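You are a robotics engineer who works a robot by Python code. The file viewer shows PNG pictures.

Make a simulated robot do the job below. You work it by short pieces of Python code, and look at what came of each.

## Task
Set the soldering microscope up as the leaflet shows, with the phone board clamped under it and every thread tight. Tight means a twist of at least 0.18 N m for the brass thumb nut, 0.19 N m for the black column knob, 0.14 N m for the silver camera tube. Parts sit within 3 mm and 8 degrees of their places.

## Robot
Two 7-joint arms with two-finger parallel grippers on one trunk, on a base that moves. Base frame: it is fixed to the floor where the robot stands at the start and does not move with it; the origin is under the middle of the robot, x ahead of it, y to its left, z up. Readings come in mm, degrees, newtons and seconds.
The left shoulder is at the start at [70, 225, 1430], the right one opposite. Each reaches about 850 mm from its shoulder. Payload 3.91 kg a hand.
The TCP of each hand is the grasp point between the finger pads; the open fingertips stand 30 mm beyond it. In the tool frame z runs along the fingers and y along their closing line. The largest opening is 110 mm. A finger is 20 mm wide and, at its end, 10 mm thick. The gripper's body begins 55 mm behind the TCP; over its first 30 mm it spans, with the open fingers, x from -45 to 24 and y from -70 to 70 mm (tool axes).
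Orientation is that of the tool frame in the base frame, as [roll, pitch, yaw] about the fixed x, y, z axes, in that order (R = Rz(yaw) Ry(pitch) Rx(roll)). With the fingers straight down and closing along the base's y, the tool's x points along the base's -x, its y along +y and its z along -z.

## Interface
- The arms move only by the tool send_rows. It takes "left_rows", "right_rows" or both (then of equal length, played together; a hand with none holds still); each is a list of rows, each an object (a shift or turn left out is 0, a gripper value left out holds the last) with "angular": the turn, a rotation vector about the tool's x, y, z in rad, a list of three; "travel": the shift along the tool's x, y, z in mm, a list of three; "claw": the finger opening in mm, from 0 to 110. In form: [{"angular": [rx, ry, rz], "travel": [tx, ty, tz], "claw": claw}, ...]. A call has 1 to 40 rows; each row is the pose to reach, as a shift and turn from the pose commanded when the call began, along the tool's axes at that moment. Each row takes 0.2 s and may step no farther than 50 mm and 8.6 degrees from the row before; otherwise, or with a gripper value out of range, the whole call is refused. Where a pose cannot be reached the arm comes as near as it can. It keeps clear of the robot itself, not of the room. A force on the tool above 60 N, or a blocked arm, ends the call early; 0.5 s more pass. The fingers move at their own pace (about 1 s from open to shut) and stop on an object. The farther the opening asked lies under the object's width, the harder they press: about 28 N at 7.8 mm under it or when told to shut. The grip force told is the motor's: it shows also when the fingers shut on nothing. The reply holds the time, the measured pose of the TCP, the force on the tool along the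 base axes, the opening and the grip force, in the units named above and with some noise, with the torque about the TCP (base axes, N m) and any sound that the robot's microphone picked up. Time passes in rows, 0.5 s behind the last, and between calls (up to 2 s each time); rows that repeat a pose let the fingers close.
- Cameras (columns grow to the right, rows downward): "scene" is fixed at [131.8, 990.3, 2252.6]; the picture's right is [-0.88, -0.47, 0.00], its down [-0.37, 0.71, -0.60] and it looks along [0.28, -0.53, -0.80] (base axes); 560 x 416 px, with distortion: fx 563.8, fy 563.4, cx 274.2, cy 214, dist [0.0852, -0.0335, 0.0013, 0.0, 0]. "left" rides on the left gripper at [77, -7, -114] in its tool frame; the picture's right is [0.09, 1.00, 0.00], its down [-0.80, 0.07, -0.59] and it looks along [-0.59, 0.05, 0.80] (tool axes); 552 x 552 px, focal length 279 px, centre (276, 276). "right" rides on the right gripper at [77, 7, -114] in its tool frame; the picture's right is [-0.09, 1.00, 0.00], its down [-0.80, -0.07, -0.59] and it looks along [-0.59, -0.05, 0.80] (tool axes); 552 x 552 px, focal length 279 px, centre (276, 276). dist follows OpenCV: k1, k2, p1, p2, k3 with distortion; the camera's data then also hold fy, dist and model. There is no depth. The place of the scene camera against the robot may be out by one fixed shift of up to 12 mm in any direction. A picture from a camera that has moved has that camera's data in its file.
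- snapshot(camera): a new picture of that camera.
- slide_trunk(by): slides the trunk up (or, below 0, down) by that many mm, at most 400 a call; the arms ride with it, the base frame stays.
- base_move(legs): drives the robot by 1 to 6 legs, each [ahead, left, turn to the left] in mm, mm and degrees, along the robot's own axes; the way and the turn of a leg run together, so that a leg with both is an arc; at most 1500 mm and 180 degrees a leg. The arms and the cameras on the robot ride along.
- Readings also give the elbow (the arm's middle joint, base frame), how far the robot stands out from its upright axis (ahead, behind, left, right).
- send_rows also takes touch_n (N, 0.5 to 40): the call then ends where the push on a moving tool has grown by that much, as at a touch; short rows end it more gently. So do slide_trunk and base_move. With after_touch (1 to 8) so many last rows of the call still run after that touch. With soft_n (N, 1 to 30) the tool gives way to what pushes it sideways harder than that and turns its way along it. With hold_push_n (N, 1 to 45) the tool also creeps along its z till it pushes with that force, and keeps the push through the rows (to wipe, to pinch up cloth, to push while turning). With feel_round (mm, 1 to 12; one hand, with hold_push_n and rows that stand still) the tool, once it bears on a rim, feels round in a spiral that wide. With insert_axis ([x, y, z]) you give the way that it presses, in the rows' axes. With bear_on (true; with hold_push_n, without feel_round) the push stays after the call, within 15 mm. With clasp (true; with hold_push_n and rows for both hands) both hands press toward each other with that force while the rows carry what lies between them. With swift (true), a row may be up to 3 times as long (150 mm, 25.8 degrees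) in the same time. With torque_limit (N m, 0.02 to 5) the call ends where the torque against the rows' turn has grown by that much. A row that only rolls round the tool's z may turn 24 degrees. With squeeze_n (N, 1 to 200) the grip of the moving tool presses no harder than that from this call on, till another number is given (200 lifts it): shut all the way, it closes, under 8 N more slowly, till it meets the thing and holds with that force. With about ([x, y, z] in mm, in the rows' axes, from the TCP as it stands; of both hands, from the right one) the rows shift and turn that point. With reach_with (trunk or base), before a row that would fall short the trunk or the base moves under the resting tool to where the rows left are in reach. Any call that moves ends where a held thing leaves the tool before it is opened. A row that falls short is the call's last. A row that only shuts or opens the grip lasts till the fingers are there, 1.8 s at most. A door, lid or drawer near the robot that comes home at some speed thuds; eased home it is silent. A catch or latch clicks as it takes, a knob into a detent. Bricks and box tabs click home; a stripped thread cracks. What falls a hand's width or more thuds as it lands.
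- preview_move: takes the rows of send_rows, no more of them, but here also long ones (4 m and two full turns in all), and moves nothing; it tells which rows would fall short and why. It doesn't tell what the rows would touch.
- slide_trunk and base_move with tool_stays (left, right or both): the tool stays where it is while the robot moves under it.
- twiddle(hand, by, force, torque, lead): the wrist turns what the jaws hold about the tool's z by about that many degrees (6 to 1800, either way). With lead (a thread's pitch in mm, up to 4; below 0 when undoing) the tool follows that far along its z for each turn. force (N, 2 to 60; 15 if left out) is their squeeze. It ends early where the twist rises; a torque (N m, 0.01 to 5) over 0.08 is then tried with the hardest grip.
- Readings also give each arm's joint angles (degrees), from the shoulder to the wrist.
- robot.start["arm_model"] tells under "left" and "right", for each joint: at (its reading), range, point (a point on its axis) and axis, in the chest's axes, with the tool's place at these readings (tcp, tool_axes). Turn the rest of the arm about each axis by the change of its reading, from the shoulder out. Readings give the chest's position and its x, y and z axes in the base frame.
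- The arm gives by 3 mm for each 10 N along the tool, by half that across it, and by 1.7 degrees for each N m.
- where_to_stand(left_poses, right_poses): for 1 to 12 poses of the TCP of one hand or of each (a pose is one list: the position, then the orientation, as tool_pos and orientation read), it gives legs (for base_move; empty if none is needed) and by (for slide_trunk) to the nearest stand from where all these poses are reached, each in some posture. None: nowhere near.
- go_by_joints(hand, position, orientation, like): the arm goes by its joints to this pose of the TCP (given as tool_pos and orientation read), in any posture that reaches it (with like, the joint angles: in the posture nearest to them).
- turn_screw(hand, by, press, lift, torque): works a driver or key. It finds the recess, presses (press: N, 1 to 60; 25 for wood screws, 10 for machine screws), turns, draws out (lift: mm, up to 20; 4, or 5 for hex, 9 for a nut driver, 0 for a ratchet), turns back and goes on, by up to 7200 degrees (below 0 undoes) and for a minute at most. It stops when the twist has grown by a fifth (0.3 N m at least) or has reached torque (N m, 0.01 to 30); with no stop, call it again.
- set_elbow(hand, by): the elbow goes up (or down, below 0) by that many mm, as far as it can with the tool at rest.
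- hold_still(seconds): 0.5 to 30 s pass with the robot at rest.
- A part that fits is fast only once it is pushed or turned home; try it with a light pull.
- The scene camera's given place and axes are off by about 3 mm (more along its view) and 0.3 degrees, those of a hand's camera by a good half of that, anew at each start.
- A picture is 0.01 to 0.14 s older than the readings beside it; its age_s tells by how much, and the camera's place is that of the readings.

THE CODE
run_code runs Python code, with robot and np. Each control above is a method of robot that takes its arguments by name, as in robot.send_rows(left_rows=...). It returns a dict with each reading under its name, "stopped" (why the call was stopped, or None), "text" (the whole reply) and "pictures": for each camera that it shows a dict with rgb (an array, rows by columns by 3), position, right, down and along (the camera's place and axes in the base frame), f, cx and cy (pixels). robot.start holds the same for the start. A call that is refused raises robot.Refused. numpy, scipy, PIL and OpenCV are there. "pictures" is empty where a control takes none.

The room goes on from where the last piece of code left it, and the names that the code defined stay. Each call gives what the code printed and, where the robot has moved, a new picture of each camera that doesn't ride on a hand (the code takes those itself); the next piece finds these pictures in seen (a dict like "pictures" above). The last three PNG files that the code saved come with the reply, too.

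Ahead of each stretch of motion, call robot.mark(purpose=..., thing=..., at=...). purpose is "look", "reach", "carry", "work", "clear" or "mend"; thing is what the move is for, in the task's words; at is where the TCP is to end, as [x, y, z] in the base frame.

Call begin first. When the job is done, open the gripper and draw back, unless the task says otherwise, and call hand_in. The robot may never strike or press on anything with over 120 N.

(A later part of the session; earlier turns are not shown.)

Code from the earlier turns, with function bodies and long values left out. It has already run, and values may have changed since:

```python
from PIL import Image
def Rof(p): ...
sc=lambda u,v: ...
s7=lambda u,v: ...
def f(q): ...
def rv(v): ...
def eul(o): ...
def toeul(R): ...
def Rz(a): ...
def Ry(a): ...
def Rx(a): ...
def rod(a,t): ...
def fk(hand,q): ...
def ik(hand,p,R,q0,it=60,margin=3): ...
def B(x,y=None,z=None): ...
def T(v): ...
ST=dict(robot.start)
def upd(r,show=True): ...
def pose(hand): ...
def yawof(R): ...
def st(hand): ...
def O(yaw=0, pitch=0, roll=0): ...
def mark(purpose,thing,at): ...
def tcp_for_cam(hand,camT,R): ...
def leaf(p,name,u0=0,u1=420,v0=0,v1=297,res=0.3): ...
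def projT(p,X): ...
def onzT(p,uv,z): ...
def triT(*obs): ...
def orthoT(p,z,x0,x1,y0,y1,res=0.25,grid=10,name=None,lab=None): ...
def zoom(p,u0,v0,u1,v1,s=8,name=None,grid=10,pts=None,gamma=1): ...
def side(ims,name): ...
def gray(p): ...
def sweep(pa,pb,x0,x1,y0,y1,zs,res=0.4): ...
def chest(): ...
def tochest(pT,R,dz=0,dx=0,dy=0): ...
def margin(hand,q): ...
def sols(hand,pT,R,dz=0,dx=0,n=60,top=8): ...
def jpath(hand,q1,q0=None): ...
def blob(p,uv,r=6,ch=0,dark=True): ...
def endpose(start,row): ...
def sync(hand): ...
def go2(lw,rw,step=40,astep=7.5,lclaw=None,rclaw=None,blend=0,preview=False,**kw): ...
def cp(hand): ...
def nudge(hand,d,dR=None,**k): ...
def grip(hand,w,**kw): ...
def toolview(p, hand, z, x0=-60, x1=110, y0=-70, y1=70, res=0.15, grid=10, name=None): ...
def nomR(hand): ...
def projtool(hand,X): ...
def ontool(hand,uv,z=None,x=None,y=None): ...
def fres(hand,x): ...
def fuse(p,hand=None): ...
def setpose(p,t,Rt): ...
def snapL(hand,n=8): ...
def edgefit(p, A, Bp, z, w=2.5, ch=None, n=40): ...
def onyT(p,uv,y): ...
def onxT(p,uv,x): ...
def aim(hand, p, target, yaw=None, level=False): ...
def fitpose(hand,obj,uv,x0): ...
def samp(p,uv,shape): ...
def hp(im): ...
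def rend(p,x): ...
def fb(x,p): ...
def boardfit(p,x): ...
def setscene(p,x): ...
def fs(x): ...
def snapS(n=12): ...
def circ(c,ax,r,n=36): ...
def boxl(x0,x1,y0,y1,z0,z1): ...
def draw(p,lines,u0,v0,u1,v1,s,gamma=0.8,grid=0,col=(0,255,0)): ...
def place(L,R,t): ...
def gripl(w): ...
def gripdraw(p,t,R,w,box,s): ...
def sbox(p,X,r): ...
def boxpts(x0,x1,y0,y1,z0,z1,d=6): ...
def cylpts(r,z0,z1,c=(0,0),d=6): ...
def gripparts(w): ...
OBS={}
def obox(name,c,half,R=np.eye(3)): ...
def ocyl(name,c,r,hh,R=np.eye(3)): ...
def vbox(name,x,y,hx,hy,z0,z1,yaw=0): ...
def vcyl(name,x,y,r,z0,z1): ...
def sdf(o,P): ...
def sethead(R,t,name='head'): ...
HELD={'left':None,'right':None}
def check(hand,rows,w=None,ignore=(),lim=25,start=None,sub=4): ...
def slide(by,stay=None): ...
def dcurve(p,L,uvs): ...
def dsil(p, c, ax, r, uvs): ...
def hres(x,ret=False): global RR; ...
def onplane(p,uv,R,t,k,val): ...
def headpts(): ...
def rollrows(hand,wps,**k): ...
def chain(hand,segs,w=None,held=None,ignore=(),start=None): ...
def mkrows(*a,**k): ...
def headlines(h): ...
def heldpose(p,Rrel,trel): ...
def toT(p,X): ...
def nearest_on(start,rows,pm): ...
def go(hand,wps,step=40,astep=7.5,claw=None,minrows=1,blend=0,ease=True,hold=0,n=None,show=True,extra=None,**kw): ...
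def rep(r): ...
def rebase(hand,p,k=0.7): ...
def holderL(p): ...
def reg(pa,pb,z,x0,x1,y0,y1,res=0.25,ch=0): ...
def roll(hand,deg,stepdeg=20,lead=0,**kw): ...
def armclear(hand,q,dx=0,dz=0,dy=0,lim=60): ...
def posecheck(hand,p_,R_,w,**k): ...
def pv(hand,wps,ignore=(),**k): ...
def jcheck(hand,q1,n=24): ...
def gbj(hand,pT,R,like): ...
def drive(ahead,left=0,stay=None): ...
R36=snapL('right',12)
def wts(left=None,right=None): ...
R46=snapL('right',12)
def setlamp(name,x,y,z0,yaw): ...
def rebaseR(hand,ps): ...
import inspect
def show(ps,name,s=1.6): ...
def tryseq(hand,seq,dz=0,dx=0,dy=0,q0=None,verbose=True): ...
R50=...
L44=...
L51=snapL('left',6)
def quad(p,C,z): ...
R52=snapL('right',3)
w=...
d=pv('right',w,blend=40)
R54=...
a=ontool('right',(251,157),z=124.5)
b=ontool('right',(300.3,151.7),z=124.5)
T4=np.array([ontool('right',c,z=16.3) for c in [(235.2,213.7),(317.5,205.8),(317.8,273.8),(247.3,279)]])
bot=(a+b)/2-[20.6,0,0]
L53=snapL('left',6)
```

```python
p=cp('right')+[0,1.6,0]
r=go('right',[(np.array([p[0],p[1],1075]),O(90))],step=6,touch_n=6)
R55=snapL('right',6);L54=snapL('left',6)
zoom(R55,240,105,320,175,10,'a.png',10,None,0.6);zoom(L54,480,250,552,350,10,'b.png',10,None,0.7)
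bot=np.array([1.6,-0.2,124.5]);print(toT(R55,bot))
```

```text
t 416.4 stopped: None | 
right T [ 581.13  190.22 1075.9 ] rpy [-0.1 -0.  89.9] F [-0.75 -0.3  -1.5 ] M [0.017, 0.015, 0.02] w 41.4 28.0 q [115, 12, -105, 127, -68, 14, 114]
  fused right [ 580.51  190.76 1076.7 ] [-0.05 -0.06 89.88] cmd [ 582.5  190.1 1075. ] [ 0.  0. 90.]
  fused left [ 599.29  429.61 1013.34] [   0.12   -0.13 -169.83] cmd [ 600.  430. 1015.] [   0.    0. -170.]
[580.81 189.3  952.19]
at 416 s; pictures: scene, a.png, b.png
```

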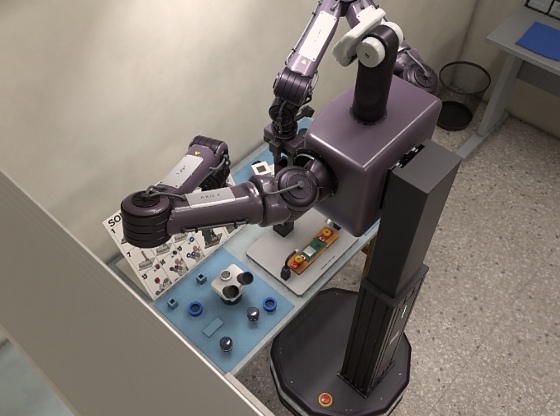

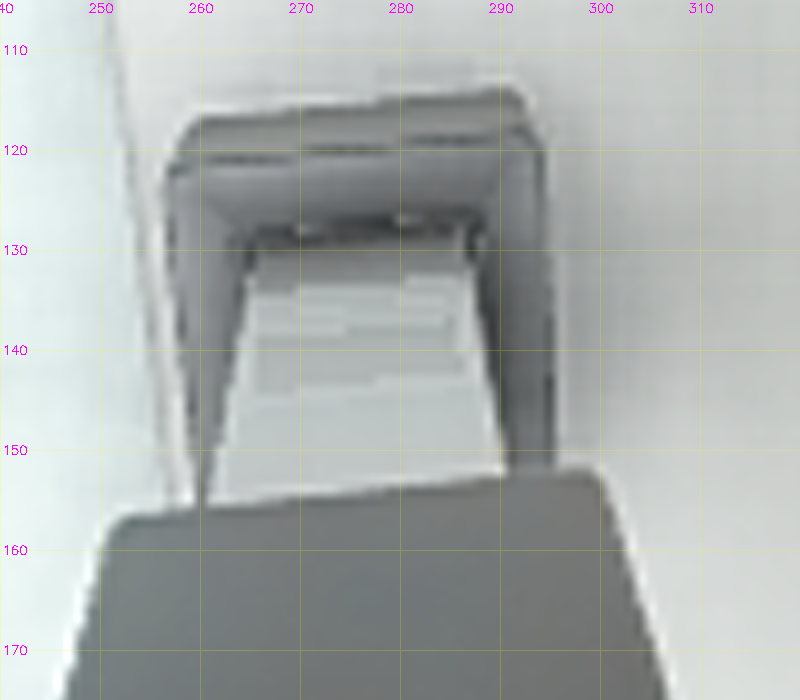

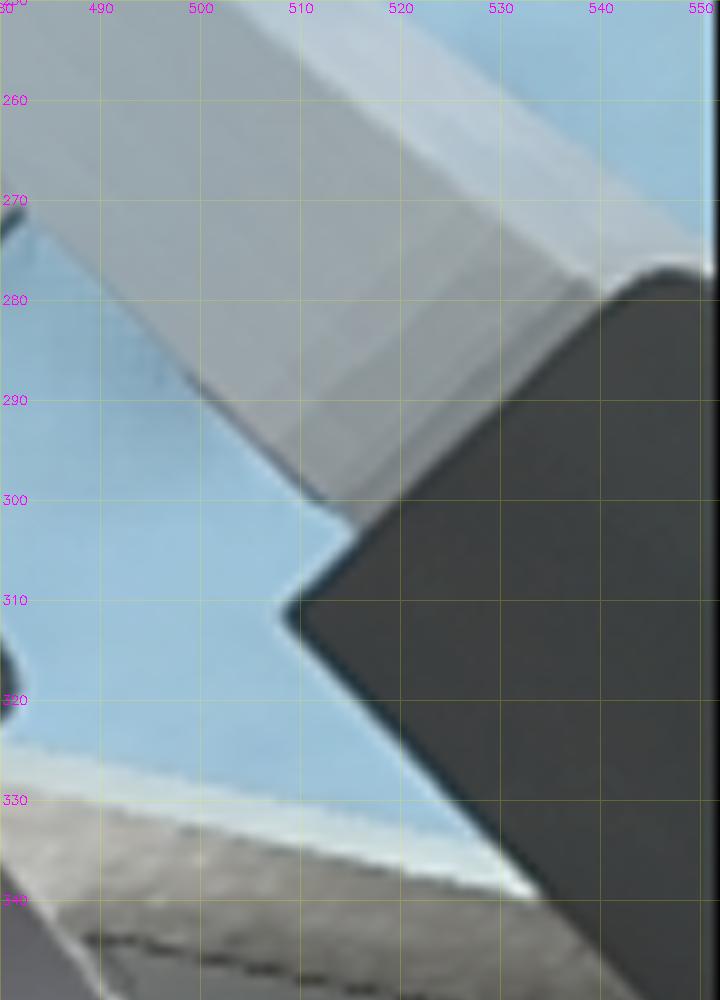

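```python
p=cp('right')
r=go('right',[(np.array([p[0],p[1]+0.2,898]),None)],step=5,ease=False,touch_n=8)
R56=snapL('right',4);L55=snapL('left',4);show([R56,L55],'a.png')
```

```text
t 424.1 stopped: stopped in row 36 (right hand): the force on the tool changed by as much as was asked; the commanded pose now lies on the row's line, as far along as the tool got | 
right T [581.46 190.93 908.3 ] rpy [ 0.3  0.1 89.9] F [ 0.39  0.1  -0.5 ] M [-0.02, 0.036, -0.03] w 41.4 28.0 q [96, 4, -124, 114, -56, -8, 106]
  fused right [581.5  191.04 908.76] [ 0.22  0.04 89.87] cmd [582.5  190.29 908.3 ] [ 0.  0. 90.]
  fused left [ 599.24  429.76 1013.28] [   0.12   -0.18 -169.83] cmd [ 600.  430. 1015.] [   0.    0. -170.]
at 424 s; pictures: scene, a.png
```

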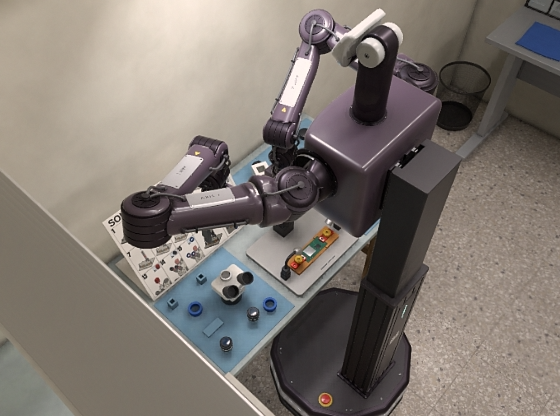

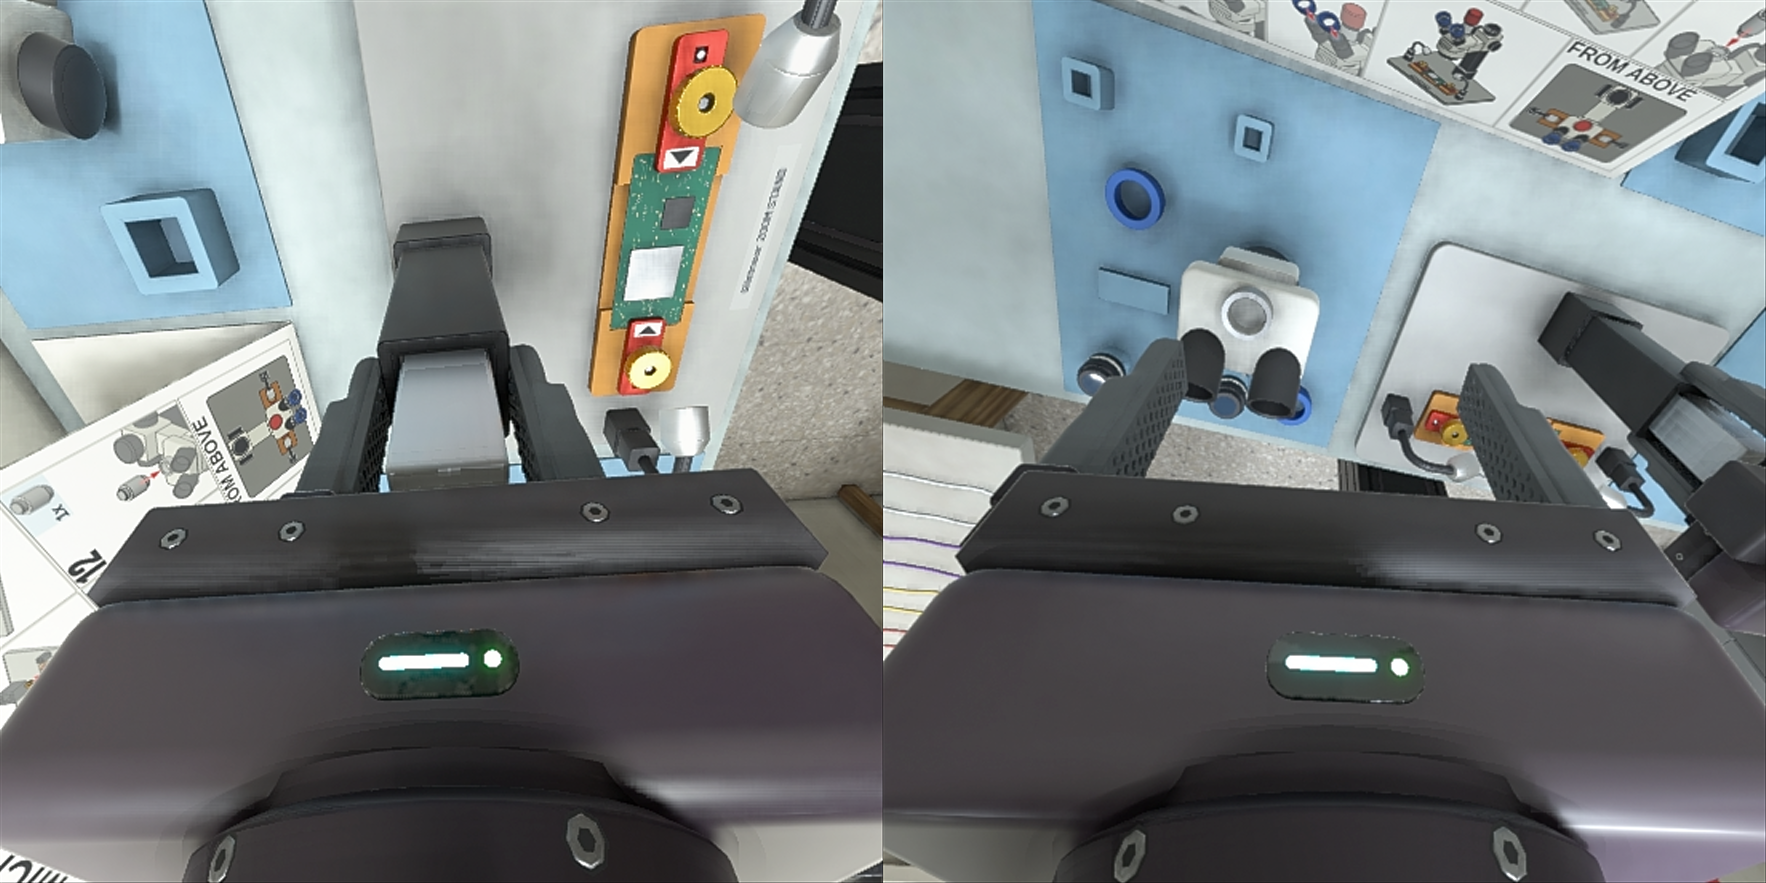

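```python
zoom(R36,140,0,345,205,4.5,'a.png',10,None,2.0);zoom(R54,50,0,160,95,8,'b.png',10,None,1.6);zoom(R46,95,155,205,325,5.5,'c.png',10,None,2.0)
```

```text
at 424 s; pictures: a.png, b.png, c.png
```

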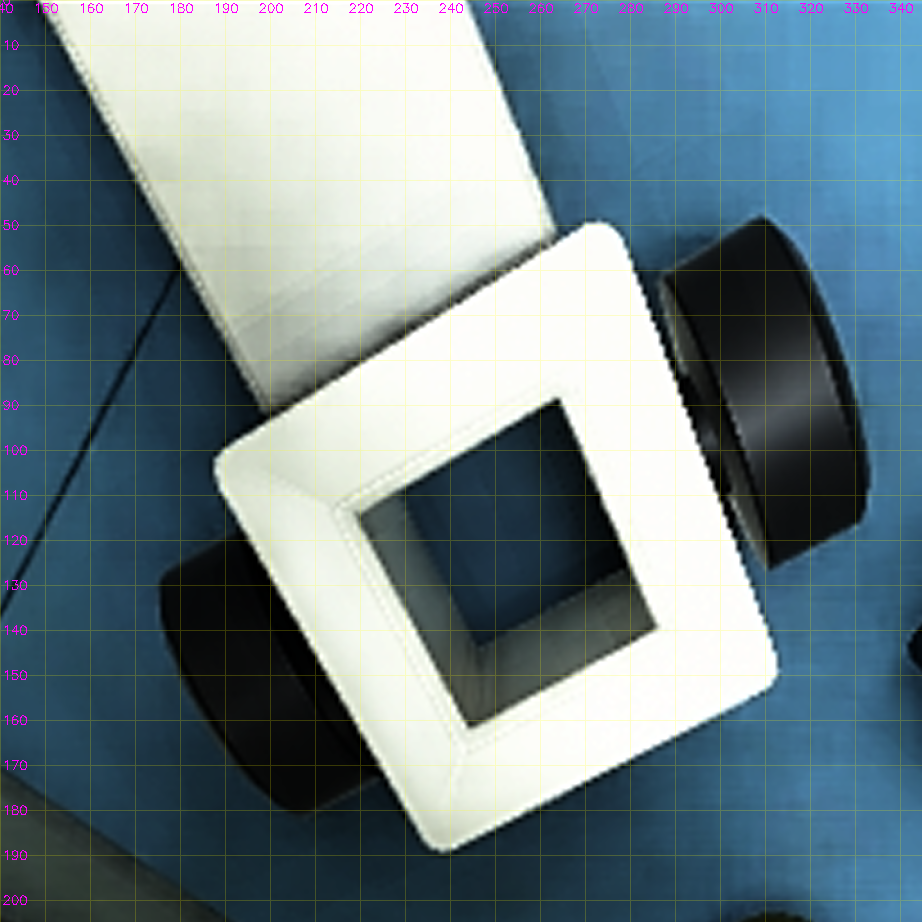

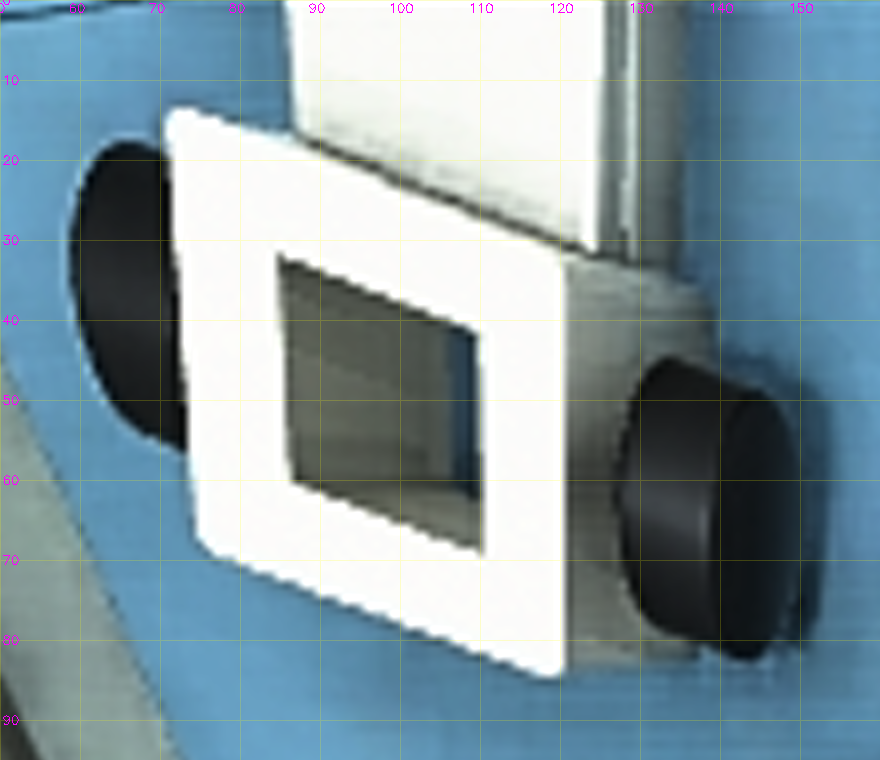

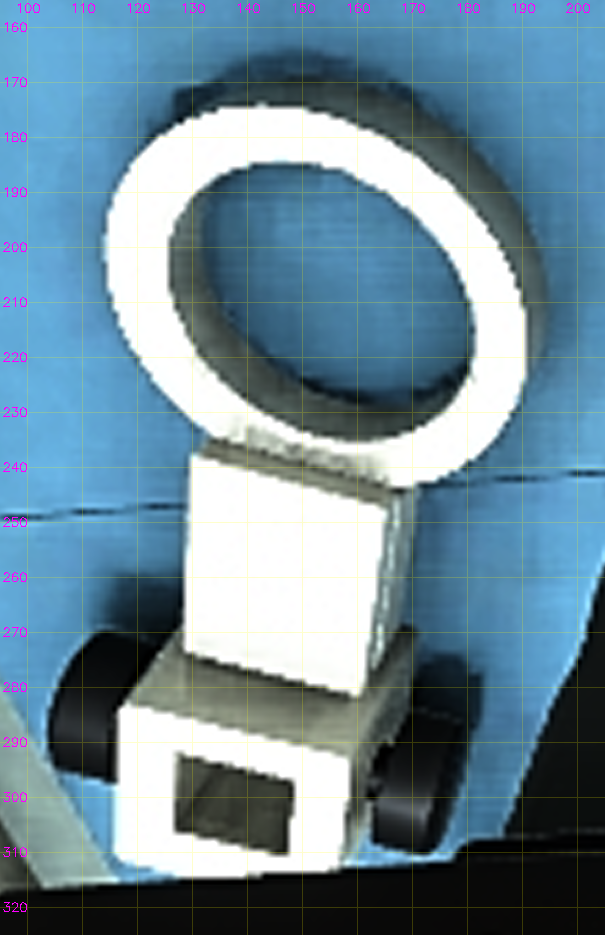

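```python
A_=triT((R36,(186,102)),(R54,(70.3,12.2)),(R46,(116.3,283)));B_=triT((R36,(276,46.5)),(R54,(120.7,30.7)),(R46,(158.7,292.5)))
C_=triT((R36,(314.5,152)),(R54,(120.7,85.2)));D_=triT((R36,(236,191)),(R54,(74.7,68.3)));print(A_,B_,C_,D_)
P=quad(R36,[(186,102),(276,46.5),(314.5,152),(236,191)],780)
P=quad(R36,[(219.3,114.3),(264.3,88.3),(286,139.7),(244.3,162)],778)
for z in (750,755,760): P=quad(R46,[(129.5,237.5),(165.7,247.3),(161.3,281.5),(128.3,273.5)],z)
print(onzT(R36,(152,0),755),onzT(R36,(199,91),755),onzT(R36,(244.3,0),755),onzT(R36,(263.5,52),755))
zoom(R50,150,155,260,320,5.5,'a.png',10,None,2.0);zoom(L44,230,185,350,310,7,'b.png',10,None,2.0)
```

```text
(array([802.51,  37.13, 777.94]), [0.4, 0.3, 0.5]) (array([753.27,  58.72, 777.03]), [1.1, 1.1, 0.8]) (array([776.  , 109.22, 776.32]), [0.8, 0.8]) (array([826.07,  86.3 , 775.31]), [0.4, 0.4])
780 [789.16  73.02 780.  ] [53.2, 54.0, 53.7, 53.4] [-24.6 -24.8 -25.3 -25.5]
778 [789.1  72.9 778. ] [27.8, 27.9, 28.0, 28.1] [-24.9 -24.4 -24.6 -24.7]
750 [768.45  23.96 750.  ] [45.1, 59.8, 44.9, 60.1] [-24.  -24.5 -23.6 -24.3]
755 [765.37  20.91 755.  ] [44.4, 58.9, 44.2, 59.2] [-24.  -24.5 -23.6 -24.3]
760 [762.28  17.87 760.  ] [43.7, 57.9, 43.5, 58.2] [-24.  -24.5 -23.6 -24.3]
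[778.22  -0.22 755.  ] [796.87  38.02 755.  ] [747.79  35.59 755.  ] [757.91  56.25 755.  ]
at 424 s; pictures: a.png, b.png
```

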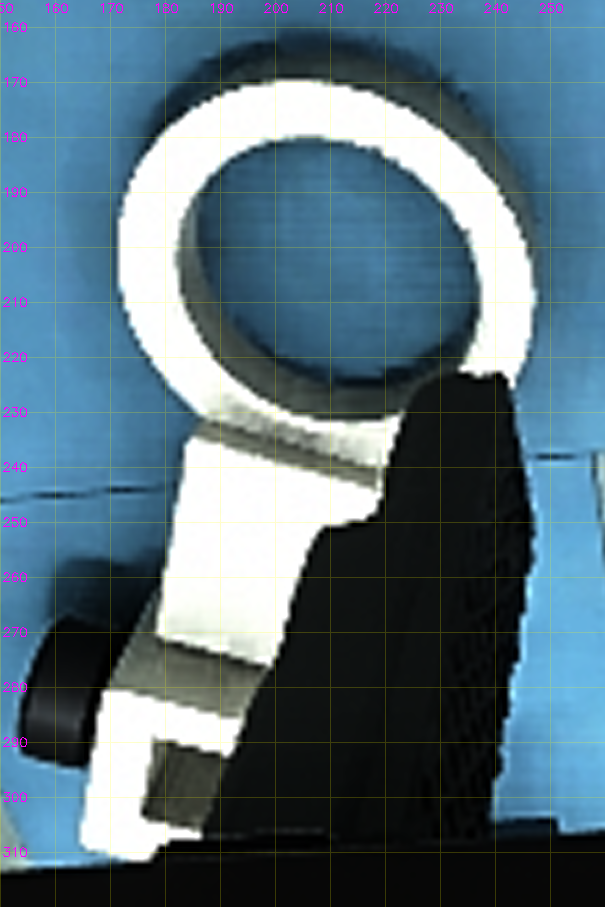

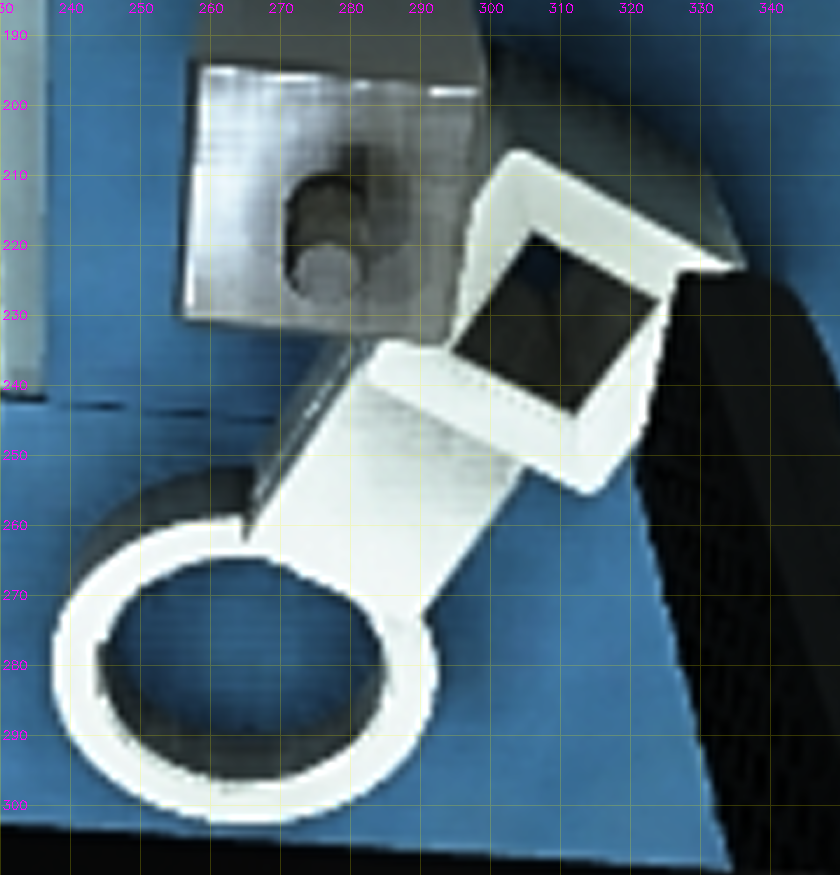

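```python
mark('clear','black sleeve',[582,190,1005])
grip('right',62);HELD['right']=None
vbox('sleeve',581.5,189.5,21,21,783,893,0)
p=cp('right')
w=[(np.array([p[0],p[1],1010]),None),(np.array([700,80,990]),O(175)),(np.array([770.7,32.9,830]),O(245.3),68)]
d=pv('right',w,ignore=('sleeve',),blend=20)
```

```text
t 424.9 stopped: None | 
right T [581.02 190.61 908.4 ] rpy [-0.1 -0.3 89.9] F [-0.76  0.52 -0.8 ] M [0.0, 0.0, 0.02] w 62.3 0.0 q [96, 4, -124, 114, -56, -8, 106]
25 rows: every row is in reach
clear: right [(8.1, 'body', 'column', 'row 1/25'), (16.7, 'fingers', 'column', 'row 3/25'), (24.7, 'fingers', 'bracket', 'row 25/25')]
at 425 s; pictures: scene
```

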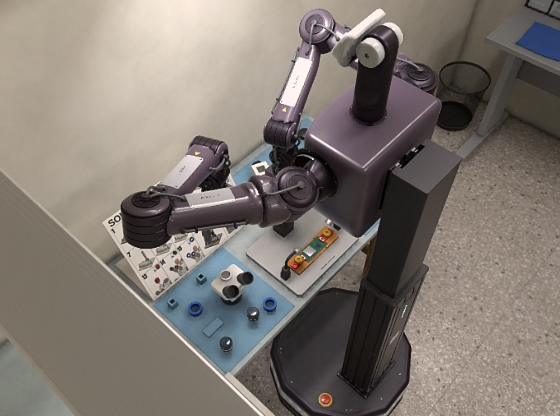

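```python
go('right',w[:1],step=35)
R57=snapL('right',6)
mark('reach','white focus bracket',[770.7,32.9,757])
w=w[1:]
d=pv('right',w,blend=60)
if d>8:
    go('right',w,blend=60)
    R58=snapL('right',6);show([R57,R58],'a.png');zoom(R57,235,120,325,250,7,'b.png',10,None,0.8)
```

```text
t 426.1 stopped: None | 
right T [ 581.82  192.27 1007.9 ] rpy [-0.2 -0.3 89.9] F [-0.5  -0.86 -0.4 ] M [0.0, 0.0, 0.0] w 62.3 0.0 q [107, 9, -112, 123, -64, 3, 112]
  fused right [ 581.28  192.09 1009.61] [-0.17 -0.3  89.86] cmd [ 582.5   190.29 1010.  ] [ 0.  0. 90.]
22 rows: every row is in reach
clear: right [(22.2, 'fingers', 'column', 'row 3/22'), (24.7, 'fingers', 'bracket', 'row 22/22')]
t 430.8 stopped: None | 
right T [770.28  34.32 828.8 ] rpy [   0.1    0.3 -114.5] F [ 0.12 -0.07 -0.6 ] M [-0.029, -0.008, 0.0] w 68.2 0.1 q [85, 24, -128, 81, -49, 1, -96]
  fused right [769.85  34.2  829.37] [   0.1     0.27 -114.52] cmd [770.7  32.9 830. ] [   0.     0.  -114.7]
at 431 s; pictures: scene, a.png, b.png
```

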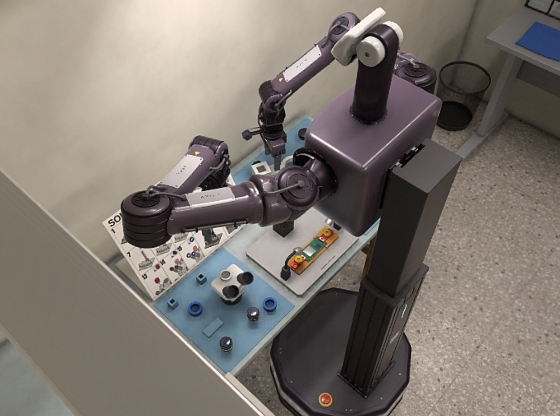

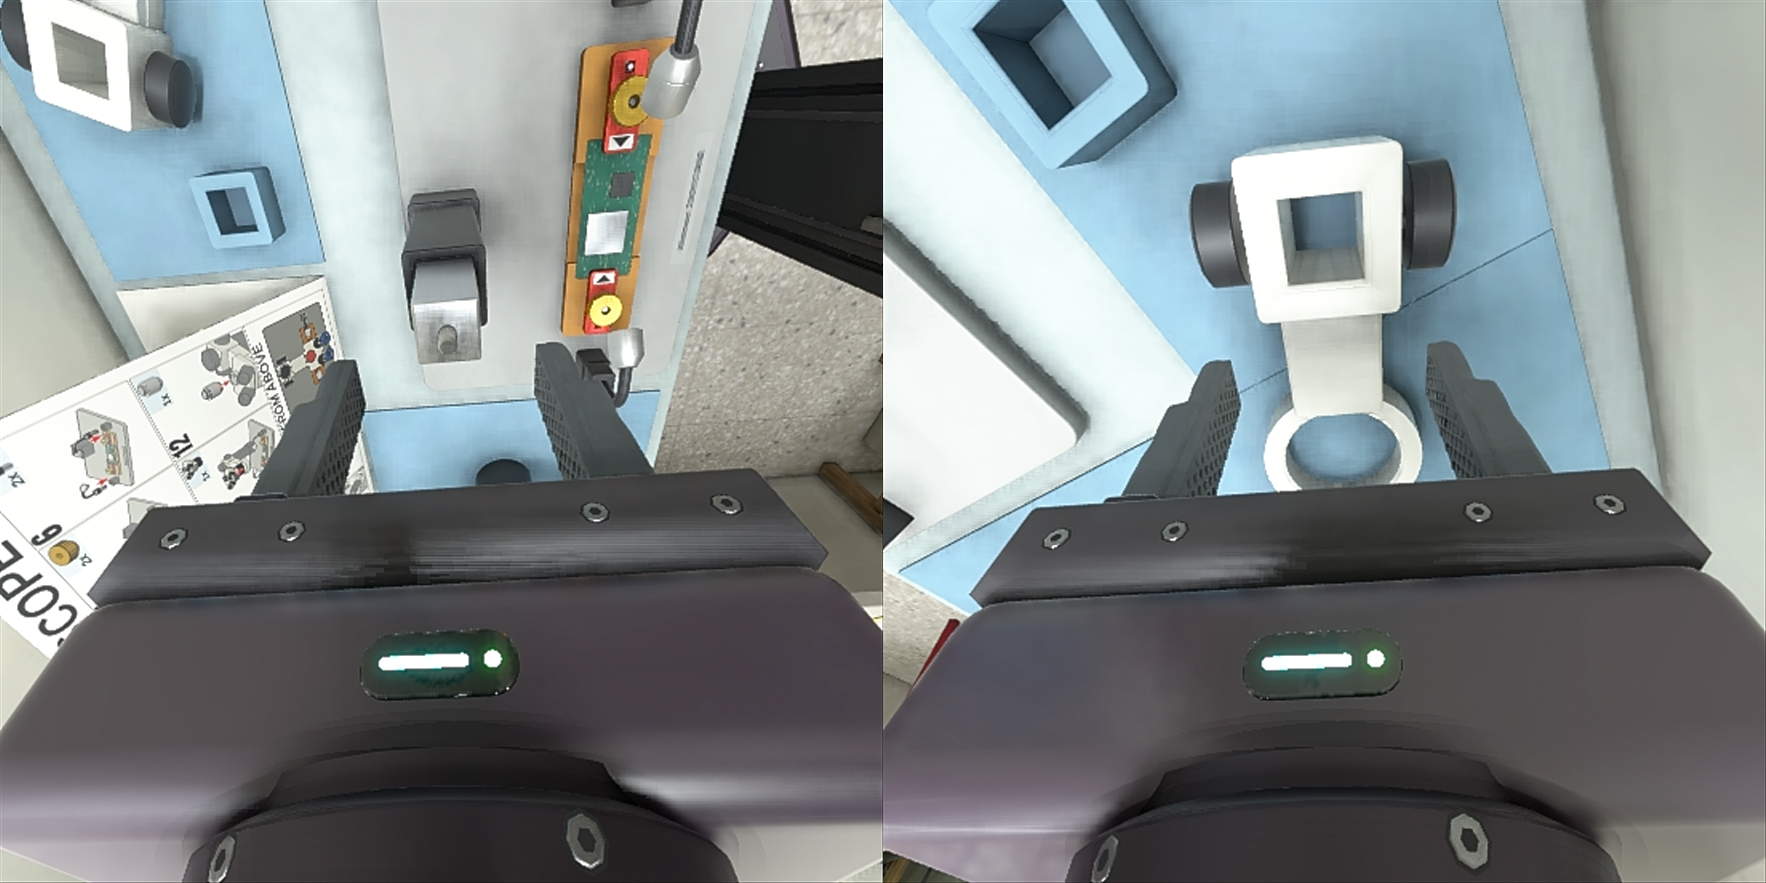

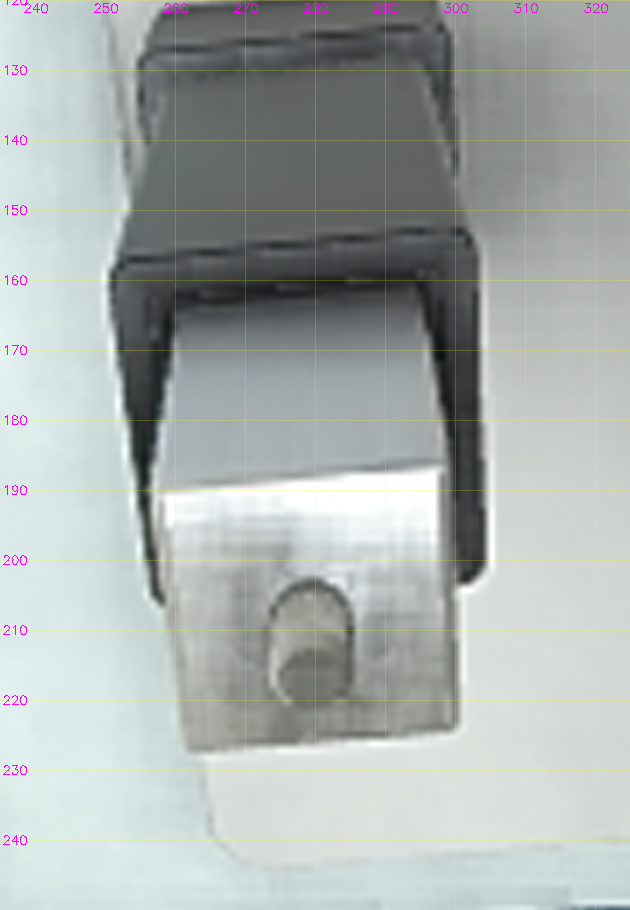

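```python
C=[(257.3,189.5),(299.5,186),(300.5,224.3),(261.7,227.5)]
for z in (942,945,948): quad(R57,C,z)
print(triT((R57,(279.8,216.6)),(L51,(277.3,225.7))))
print(triT((R57,C[0]),(L51,(295.2,235.3))),triT((R57,C[2]),(L51,(257.8,194.2))))
for z in (888,891,894): print(onzT(R57,(250.5,156.7),z),onzT(R57,(303.3,152),z),onzT(R57,(304.3,203),z))
zoom(R58,185,75,375,320,4.2,'a.png',10,None,2.0)
```

```text
942 [580.71 191.25 942.  ] [27.7, 27.5, 27.8, 27.7] [-0.5 -1.  -0.  -1.1]
945 [580.62 189.99 945.  ] [27.3, 27.0, 27.3, 27.2] [-0.5 -1.  -0.  -1.1]
948 [580.53 188.72 948.  ] [26.8, 26.6, 26.9, 26.8] [-0.5 -1.  -0.  -1.1]
(array([581.46, 188.98, 961.36]), [0.9, 0.9])
(array([594.96, 175.81, 946.68]), [1.1, 1.1]) (array([568.07, 202.49, 947.11]), [0.8, 0.8])
[601.82 169.24 888.  ] [559.79 169.6  888.  ] [560.36 211.74 888.  ]
[601.48 168.55 891.  ] [559.99 168.9  891.  ] [560.56 210.5  891.  ]
[601.15 167.85 894.  ] [560.19 168.2  894.  ] [560.75 209.27 894.  ]
at 431 s; pictures: a.png
```

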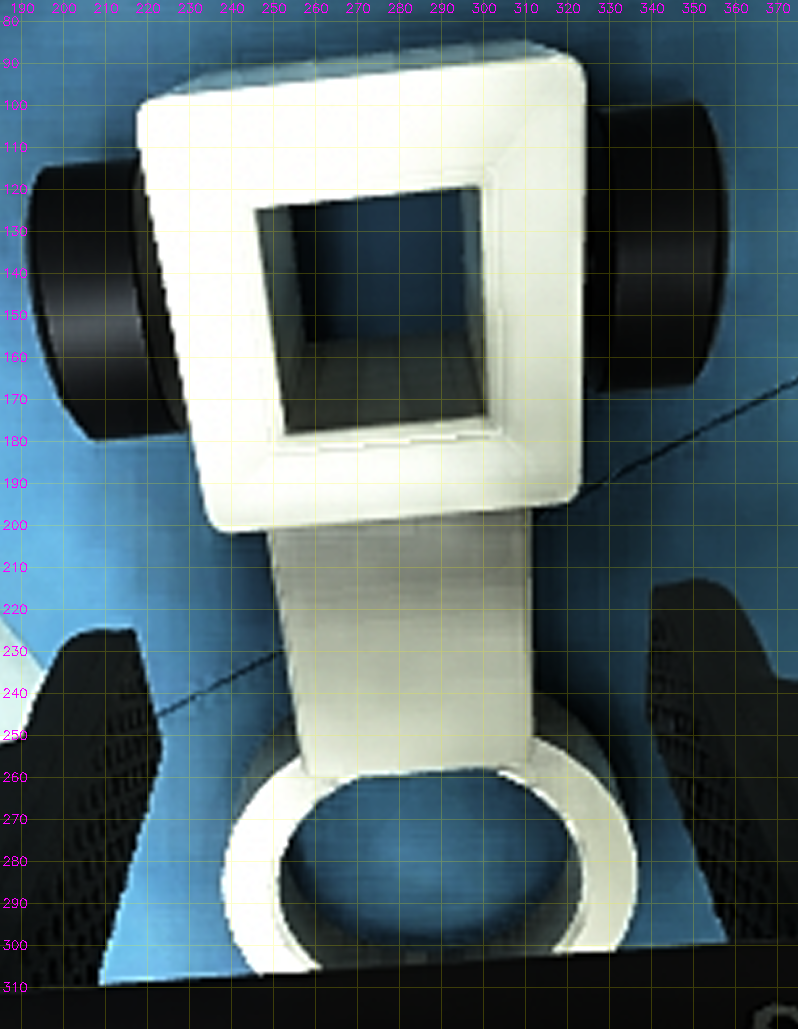

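```python
for z in (775,777.5): quad(R58,[(216.8,99),(324.5,87.3),(323,195),(234.5,202.3)],z)
quad(R58,[(245.7,124.7),(299.3,119),(301,174),(253,178.3)],775)
for z in (750,754.5): quad(R58,[(248.7,202),(311.3,196),(311.7,256),(256.7,260)],z)
```

```text
775 [787.63  70.53 775.  ] [54.8, 55.3, 55.2, 55.0] [-24.5 -24.8 -24.9 -25.3]
777.5 [787.91  70.99 777.5 ] [54.0, 54.5, 54.4, 54.2] [-24.5 -24.8 -24.9 -25.3]
775 [787.91  70.93 775.  ] [28.7, 28.6, 28.6, 28.4] [-24.4 -24.9 -24.7 -24.6]
750 [761.58  13.91 750.  ] [45.0, 50.3, 45.2, 49.8] [-24.1 -25.1 -24.8 -25.4]
754.5 [762.61  15.95 754.5 ] [43.9, 49.2, 44.2, 48.6] [-24.1 -25.1 -24.8 -25.4]
at 431 s; pictures: none, as the robot has not moved
```

```python
r=go('right',[(np.array([770.5,30.0,800]),O(245.1),62),(np.array([770.5,30.0,758.5]),None)],step=20)
R59=snapL('right',3)
if r['stopped'] is None and abs(ST['right_force'][2])<3:
    grip('right',0)
    R60=snapL('right',6);show([R59,R60],'a.png')
```

```text
t 432.2 stopped: None | 
right T [770.74  29.47 755.9 ] rpy [   0.     0.1 -114.8] F [-0.54 -1.08  0.7 ] M [0.0, 0.0, 0.01] w 62.4 0.1 q [72, 21, -124, 67, -47, -1, -104]
  fused right [769.85  29.65 757.09] [  -0.08    0.09 -114.88] cmd [770.5  30.  758.5] [   0.     0.  -114.9]
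t 434.0 stopped: None | 
right T [770.93  29.52 756.2 ] rpy [  -0.1    0.1 -114.8] F [-0.81 -0.84 -0.1 ] M [0.046, -0.019, 0.01] w 43.9 28.2 q [73, 21, -124, 67, -47, -1, -104]
  fused right [770.26  30.13 757.4 ] [  -0.09    0.08 -114.8 ] cmd [770.5  30.  758.5] [   0.     0.  -114.9]
at 434 s; pictures: scene, a.png
```

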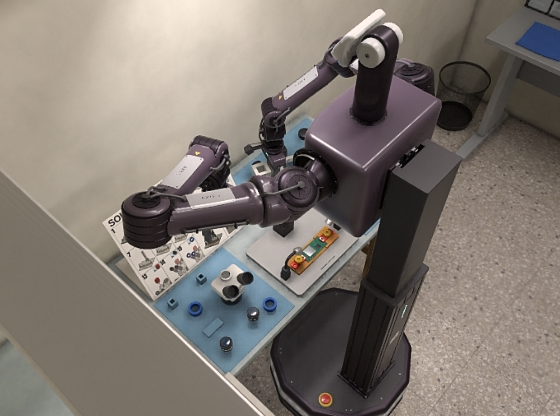

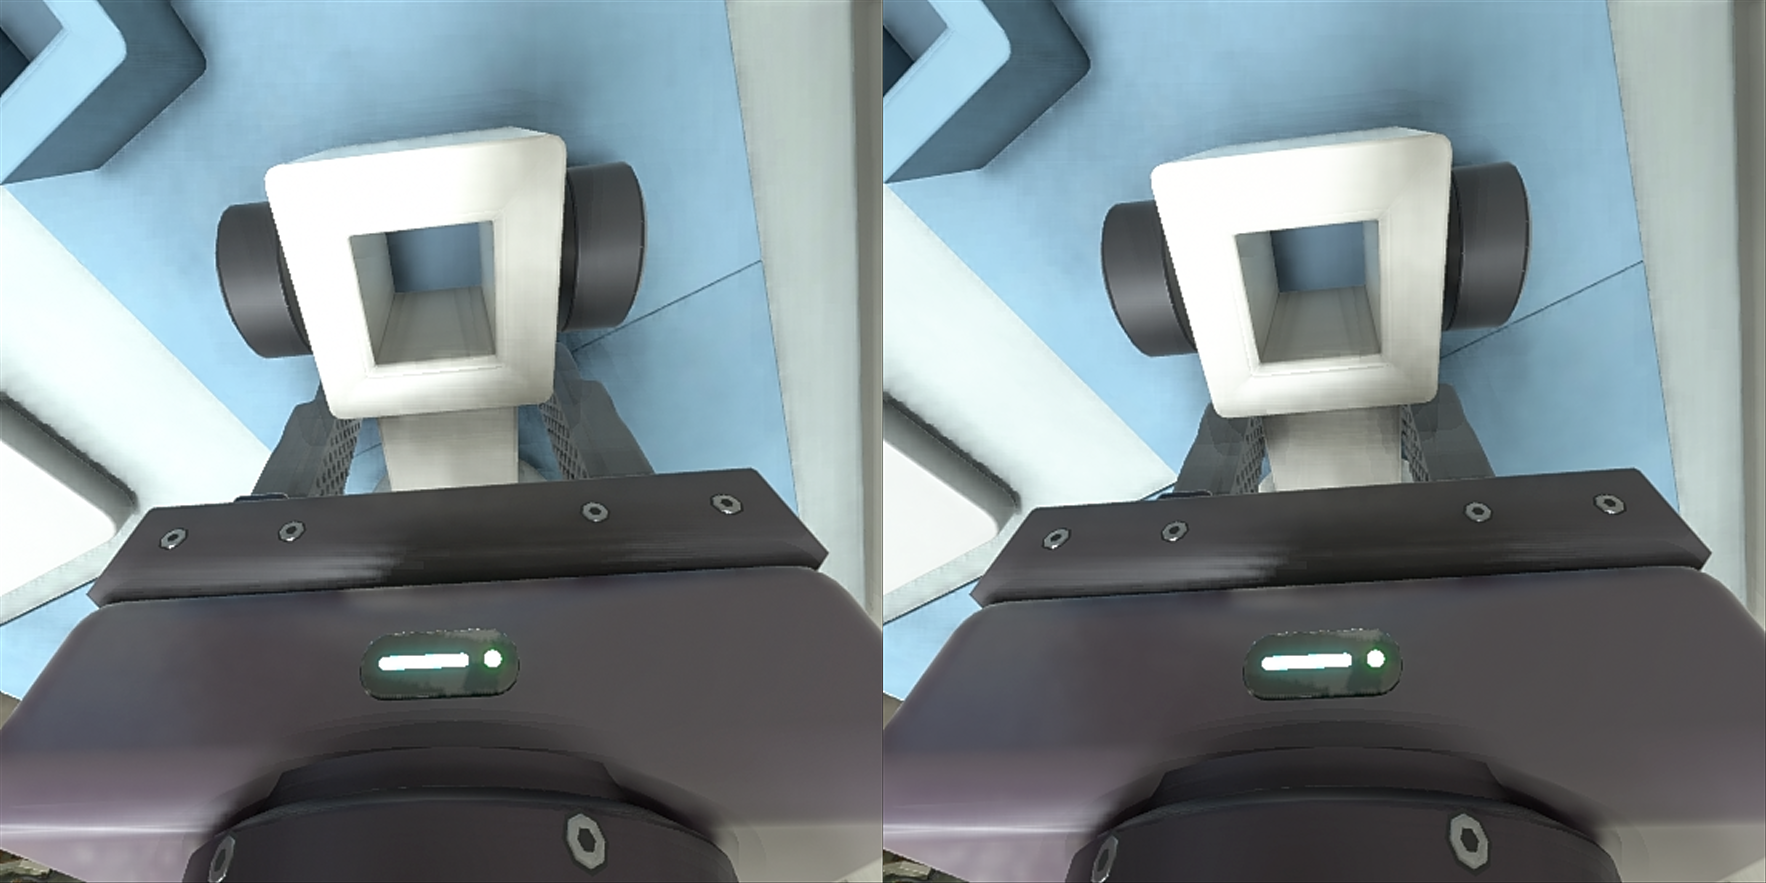

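```python
ring=cylpts(46,13,32,d=7)+np.array([-81,0,0])
HELD['right']=np.vstack([boxpts(17,71,-27,27,-21,32,7),boxpts(25,63,-48,48,-15,25,7),boxpts(-42,17,-22,22,3,32,7),ring])
OBS.pop('bracket')
mark('carry','white focus bracket',[537,189.7,923])
p=cp('right')
r=go('right',[(p+[0,0,62],None)],step=20,hold=1)
R61=snapL('right',6)
Image.fromarray(np.hstack([zoom(R60,150,70,370,320,4,None,10,None,1.8),zoom(R61,150,70,370,320,4,None,10,None,1.8)])).save('a.png')
```

```text
t 435.3 stopped: None | 
right T [769.35  31.17 819.9 ] rpy [  -0.1    0.2 -115. ] F [ 0.17 -0.26 -5.9 ] M [-0.015, 0.017, -0.03] w 43.9 27.6 q [80, 26, -121, 80, -53, -2, -101]
  fused right [769.25  30.97 820.52] [  -0.1     0.12 -114.97] cmd [770.5  30.  820.5] [   0.     0.  -114.9]
at 435 s; pictures: scene, a.png
```

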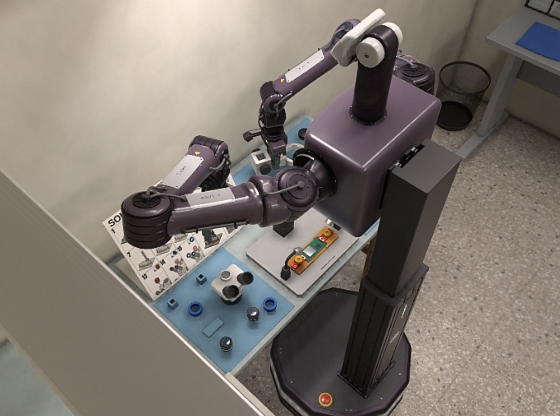

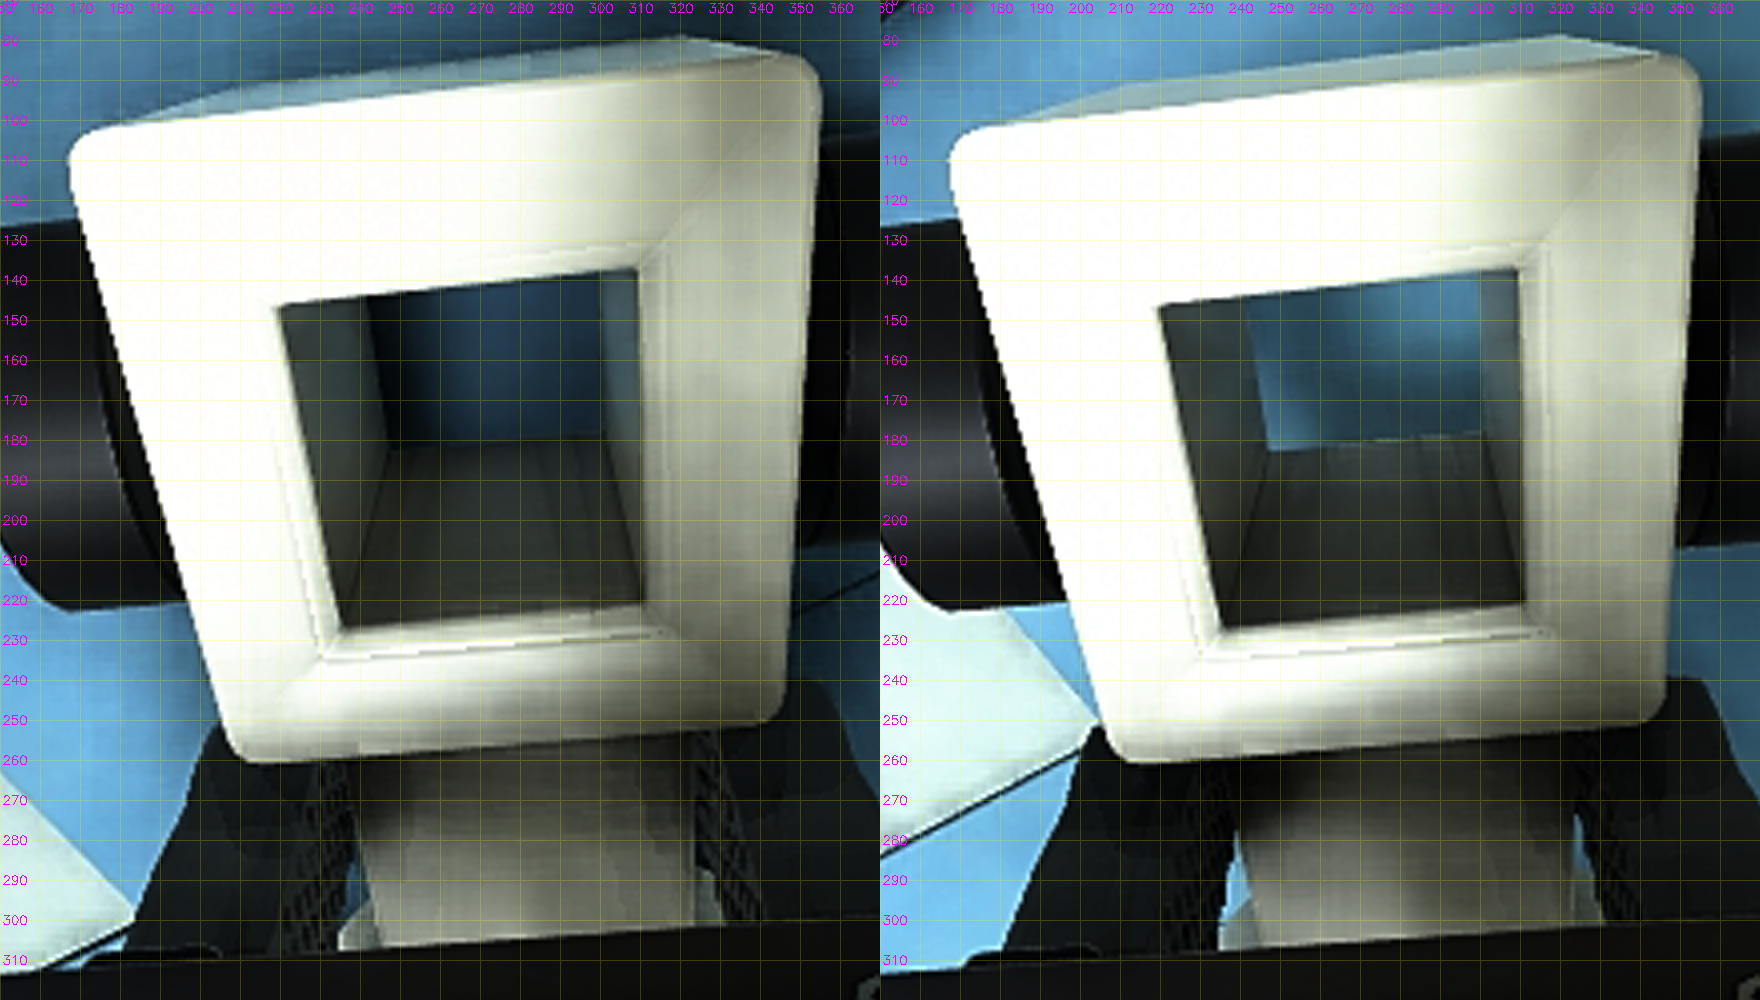

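```python
def quadtool(hand,C,z):
    P=np.array([ontool(hand,c,z=z) for c in C]);e=[P[(i+1)%4]-P[i] for i in range(4)]
    an=[(np.degrees(np.arctan2(v[1],v[0]))+45)%90-45 for v in e]
    print(z,P.mean(0),[round(float(np.linalg.norm(v)),1) for v in e],np.round(an,1));return P
for z in (-22,-20): quadtool('right',[(165.3,103),(356.3,82.3),(345.5,250),(208.5,262)],z)
for z in (-20,-18): quadtool('right',[(219.5,146.3),(309.5,136.5),(311.3,221),(235.5,227.5)],z)
for z in (29,32): print(ontool('right',(247,182.3),z=z),ontool('right',(301,178),z=z))
w=[(np.array([735,50,930]),O(225)),(np.array([570,160,1012]),O(183)),(np.array([537.5,189.3,1012]),O(179.4)),(np.array([537.5,189.3,1002]),None)]
d=pv('right',w,blend=30,step=32,astep=5)
```

```text
-22 [ 45.54  -0.05 -22.  ] [53.0, 52.9, 53.5, 53.6] [ 0.  -0.1 -0.7  0.4]
-20 [ 44.86  -0.16 -20.  ] [54.1, 54.1, 54.7, 54.8] [ 0.  -0.1 -0.7  0.4]
-20 [ 45.49  -0.07 -20.  ] [27.9, 28.1, 28.0, 27.9] [-0.5 -0.2 -0.2 -0.1]
-18 [ 44.82  -0.19 -18.  ] [28.5, 28.7, 28.6, 28.5] [-0.5 -0.2 -0.2 -0.1]
[ 32.33 -13.78  29.  ] [32.01 13.72 29.  ]
[ 31.39 -14.18  32.  ] [31.07 13.9  32.  ]
16 rows: every row is in reach
clear: right [(9.0, 'held', 'column', 'row 16/16'), (12.7, 'fingers', 'column', 'row 13/16')]
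at 435 s; pictures: scene
```

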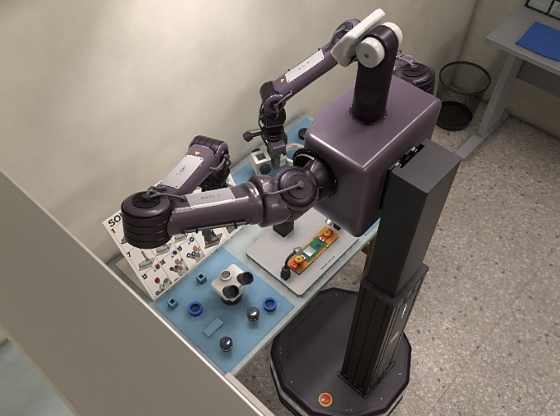

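```python
w=[(np.array([735,50,930]),O(225)),(np.array([570,160,1012]),O(183)),(np.array([536.5,189.3,1012]),O(179.6)),(np.array([536.5,189.3,1000]),None)]
d=pv('right',w,blend=30,step=32,astep=5)
if d>4:
    r=go('right',w,blend=30,step=32,astep=5)
    R62=snapL('right',6);L56=snapL('left',6);show([R62,L56],'a.png');zoom(R62,200,40,340,240,5,'b.png',10,None,1.0)
```

```text
16 rows: every row is in reach
clear: right [(7.0, 'held', 'column', 'row 16/16'), (12.7, 'fingers', 'column', 'row 13/16')]
t 438.9 stopped: None | 
right T [536.23 188.62 999.5 ] rpy [ -0.2  -0.2 179.6] F [-0.27  0.24 -5.9 ] M [-0.006, 0.061, 0.02] w 43.9 27.9 q [101, 7, -109, 129, -69, -2, 30]
  fused right [ 536.09  188.9  1000.03] [ -0.07  -0.19 179.56] cmd [ 536.5  189.3 1000. ] [  0.    0.  179.6]
  fused left [ 599.26  429.77 1014.33] [   0.09   -0.11 -169.8 ] cmd [ 600.  430. 1015.] [   0.    0. -170.]
at 439 s; pictures: scene, a.png, b.png
```

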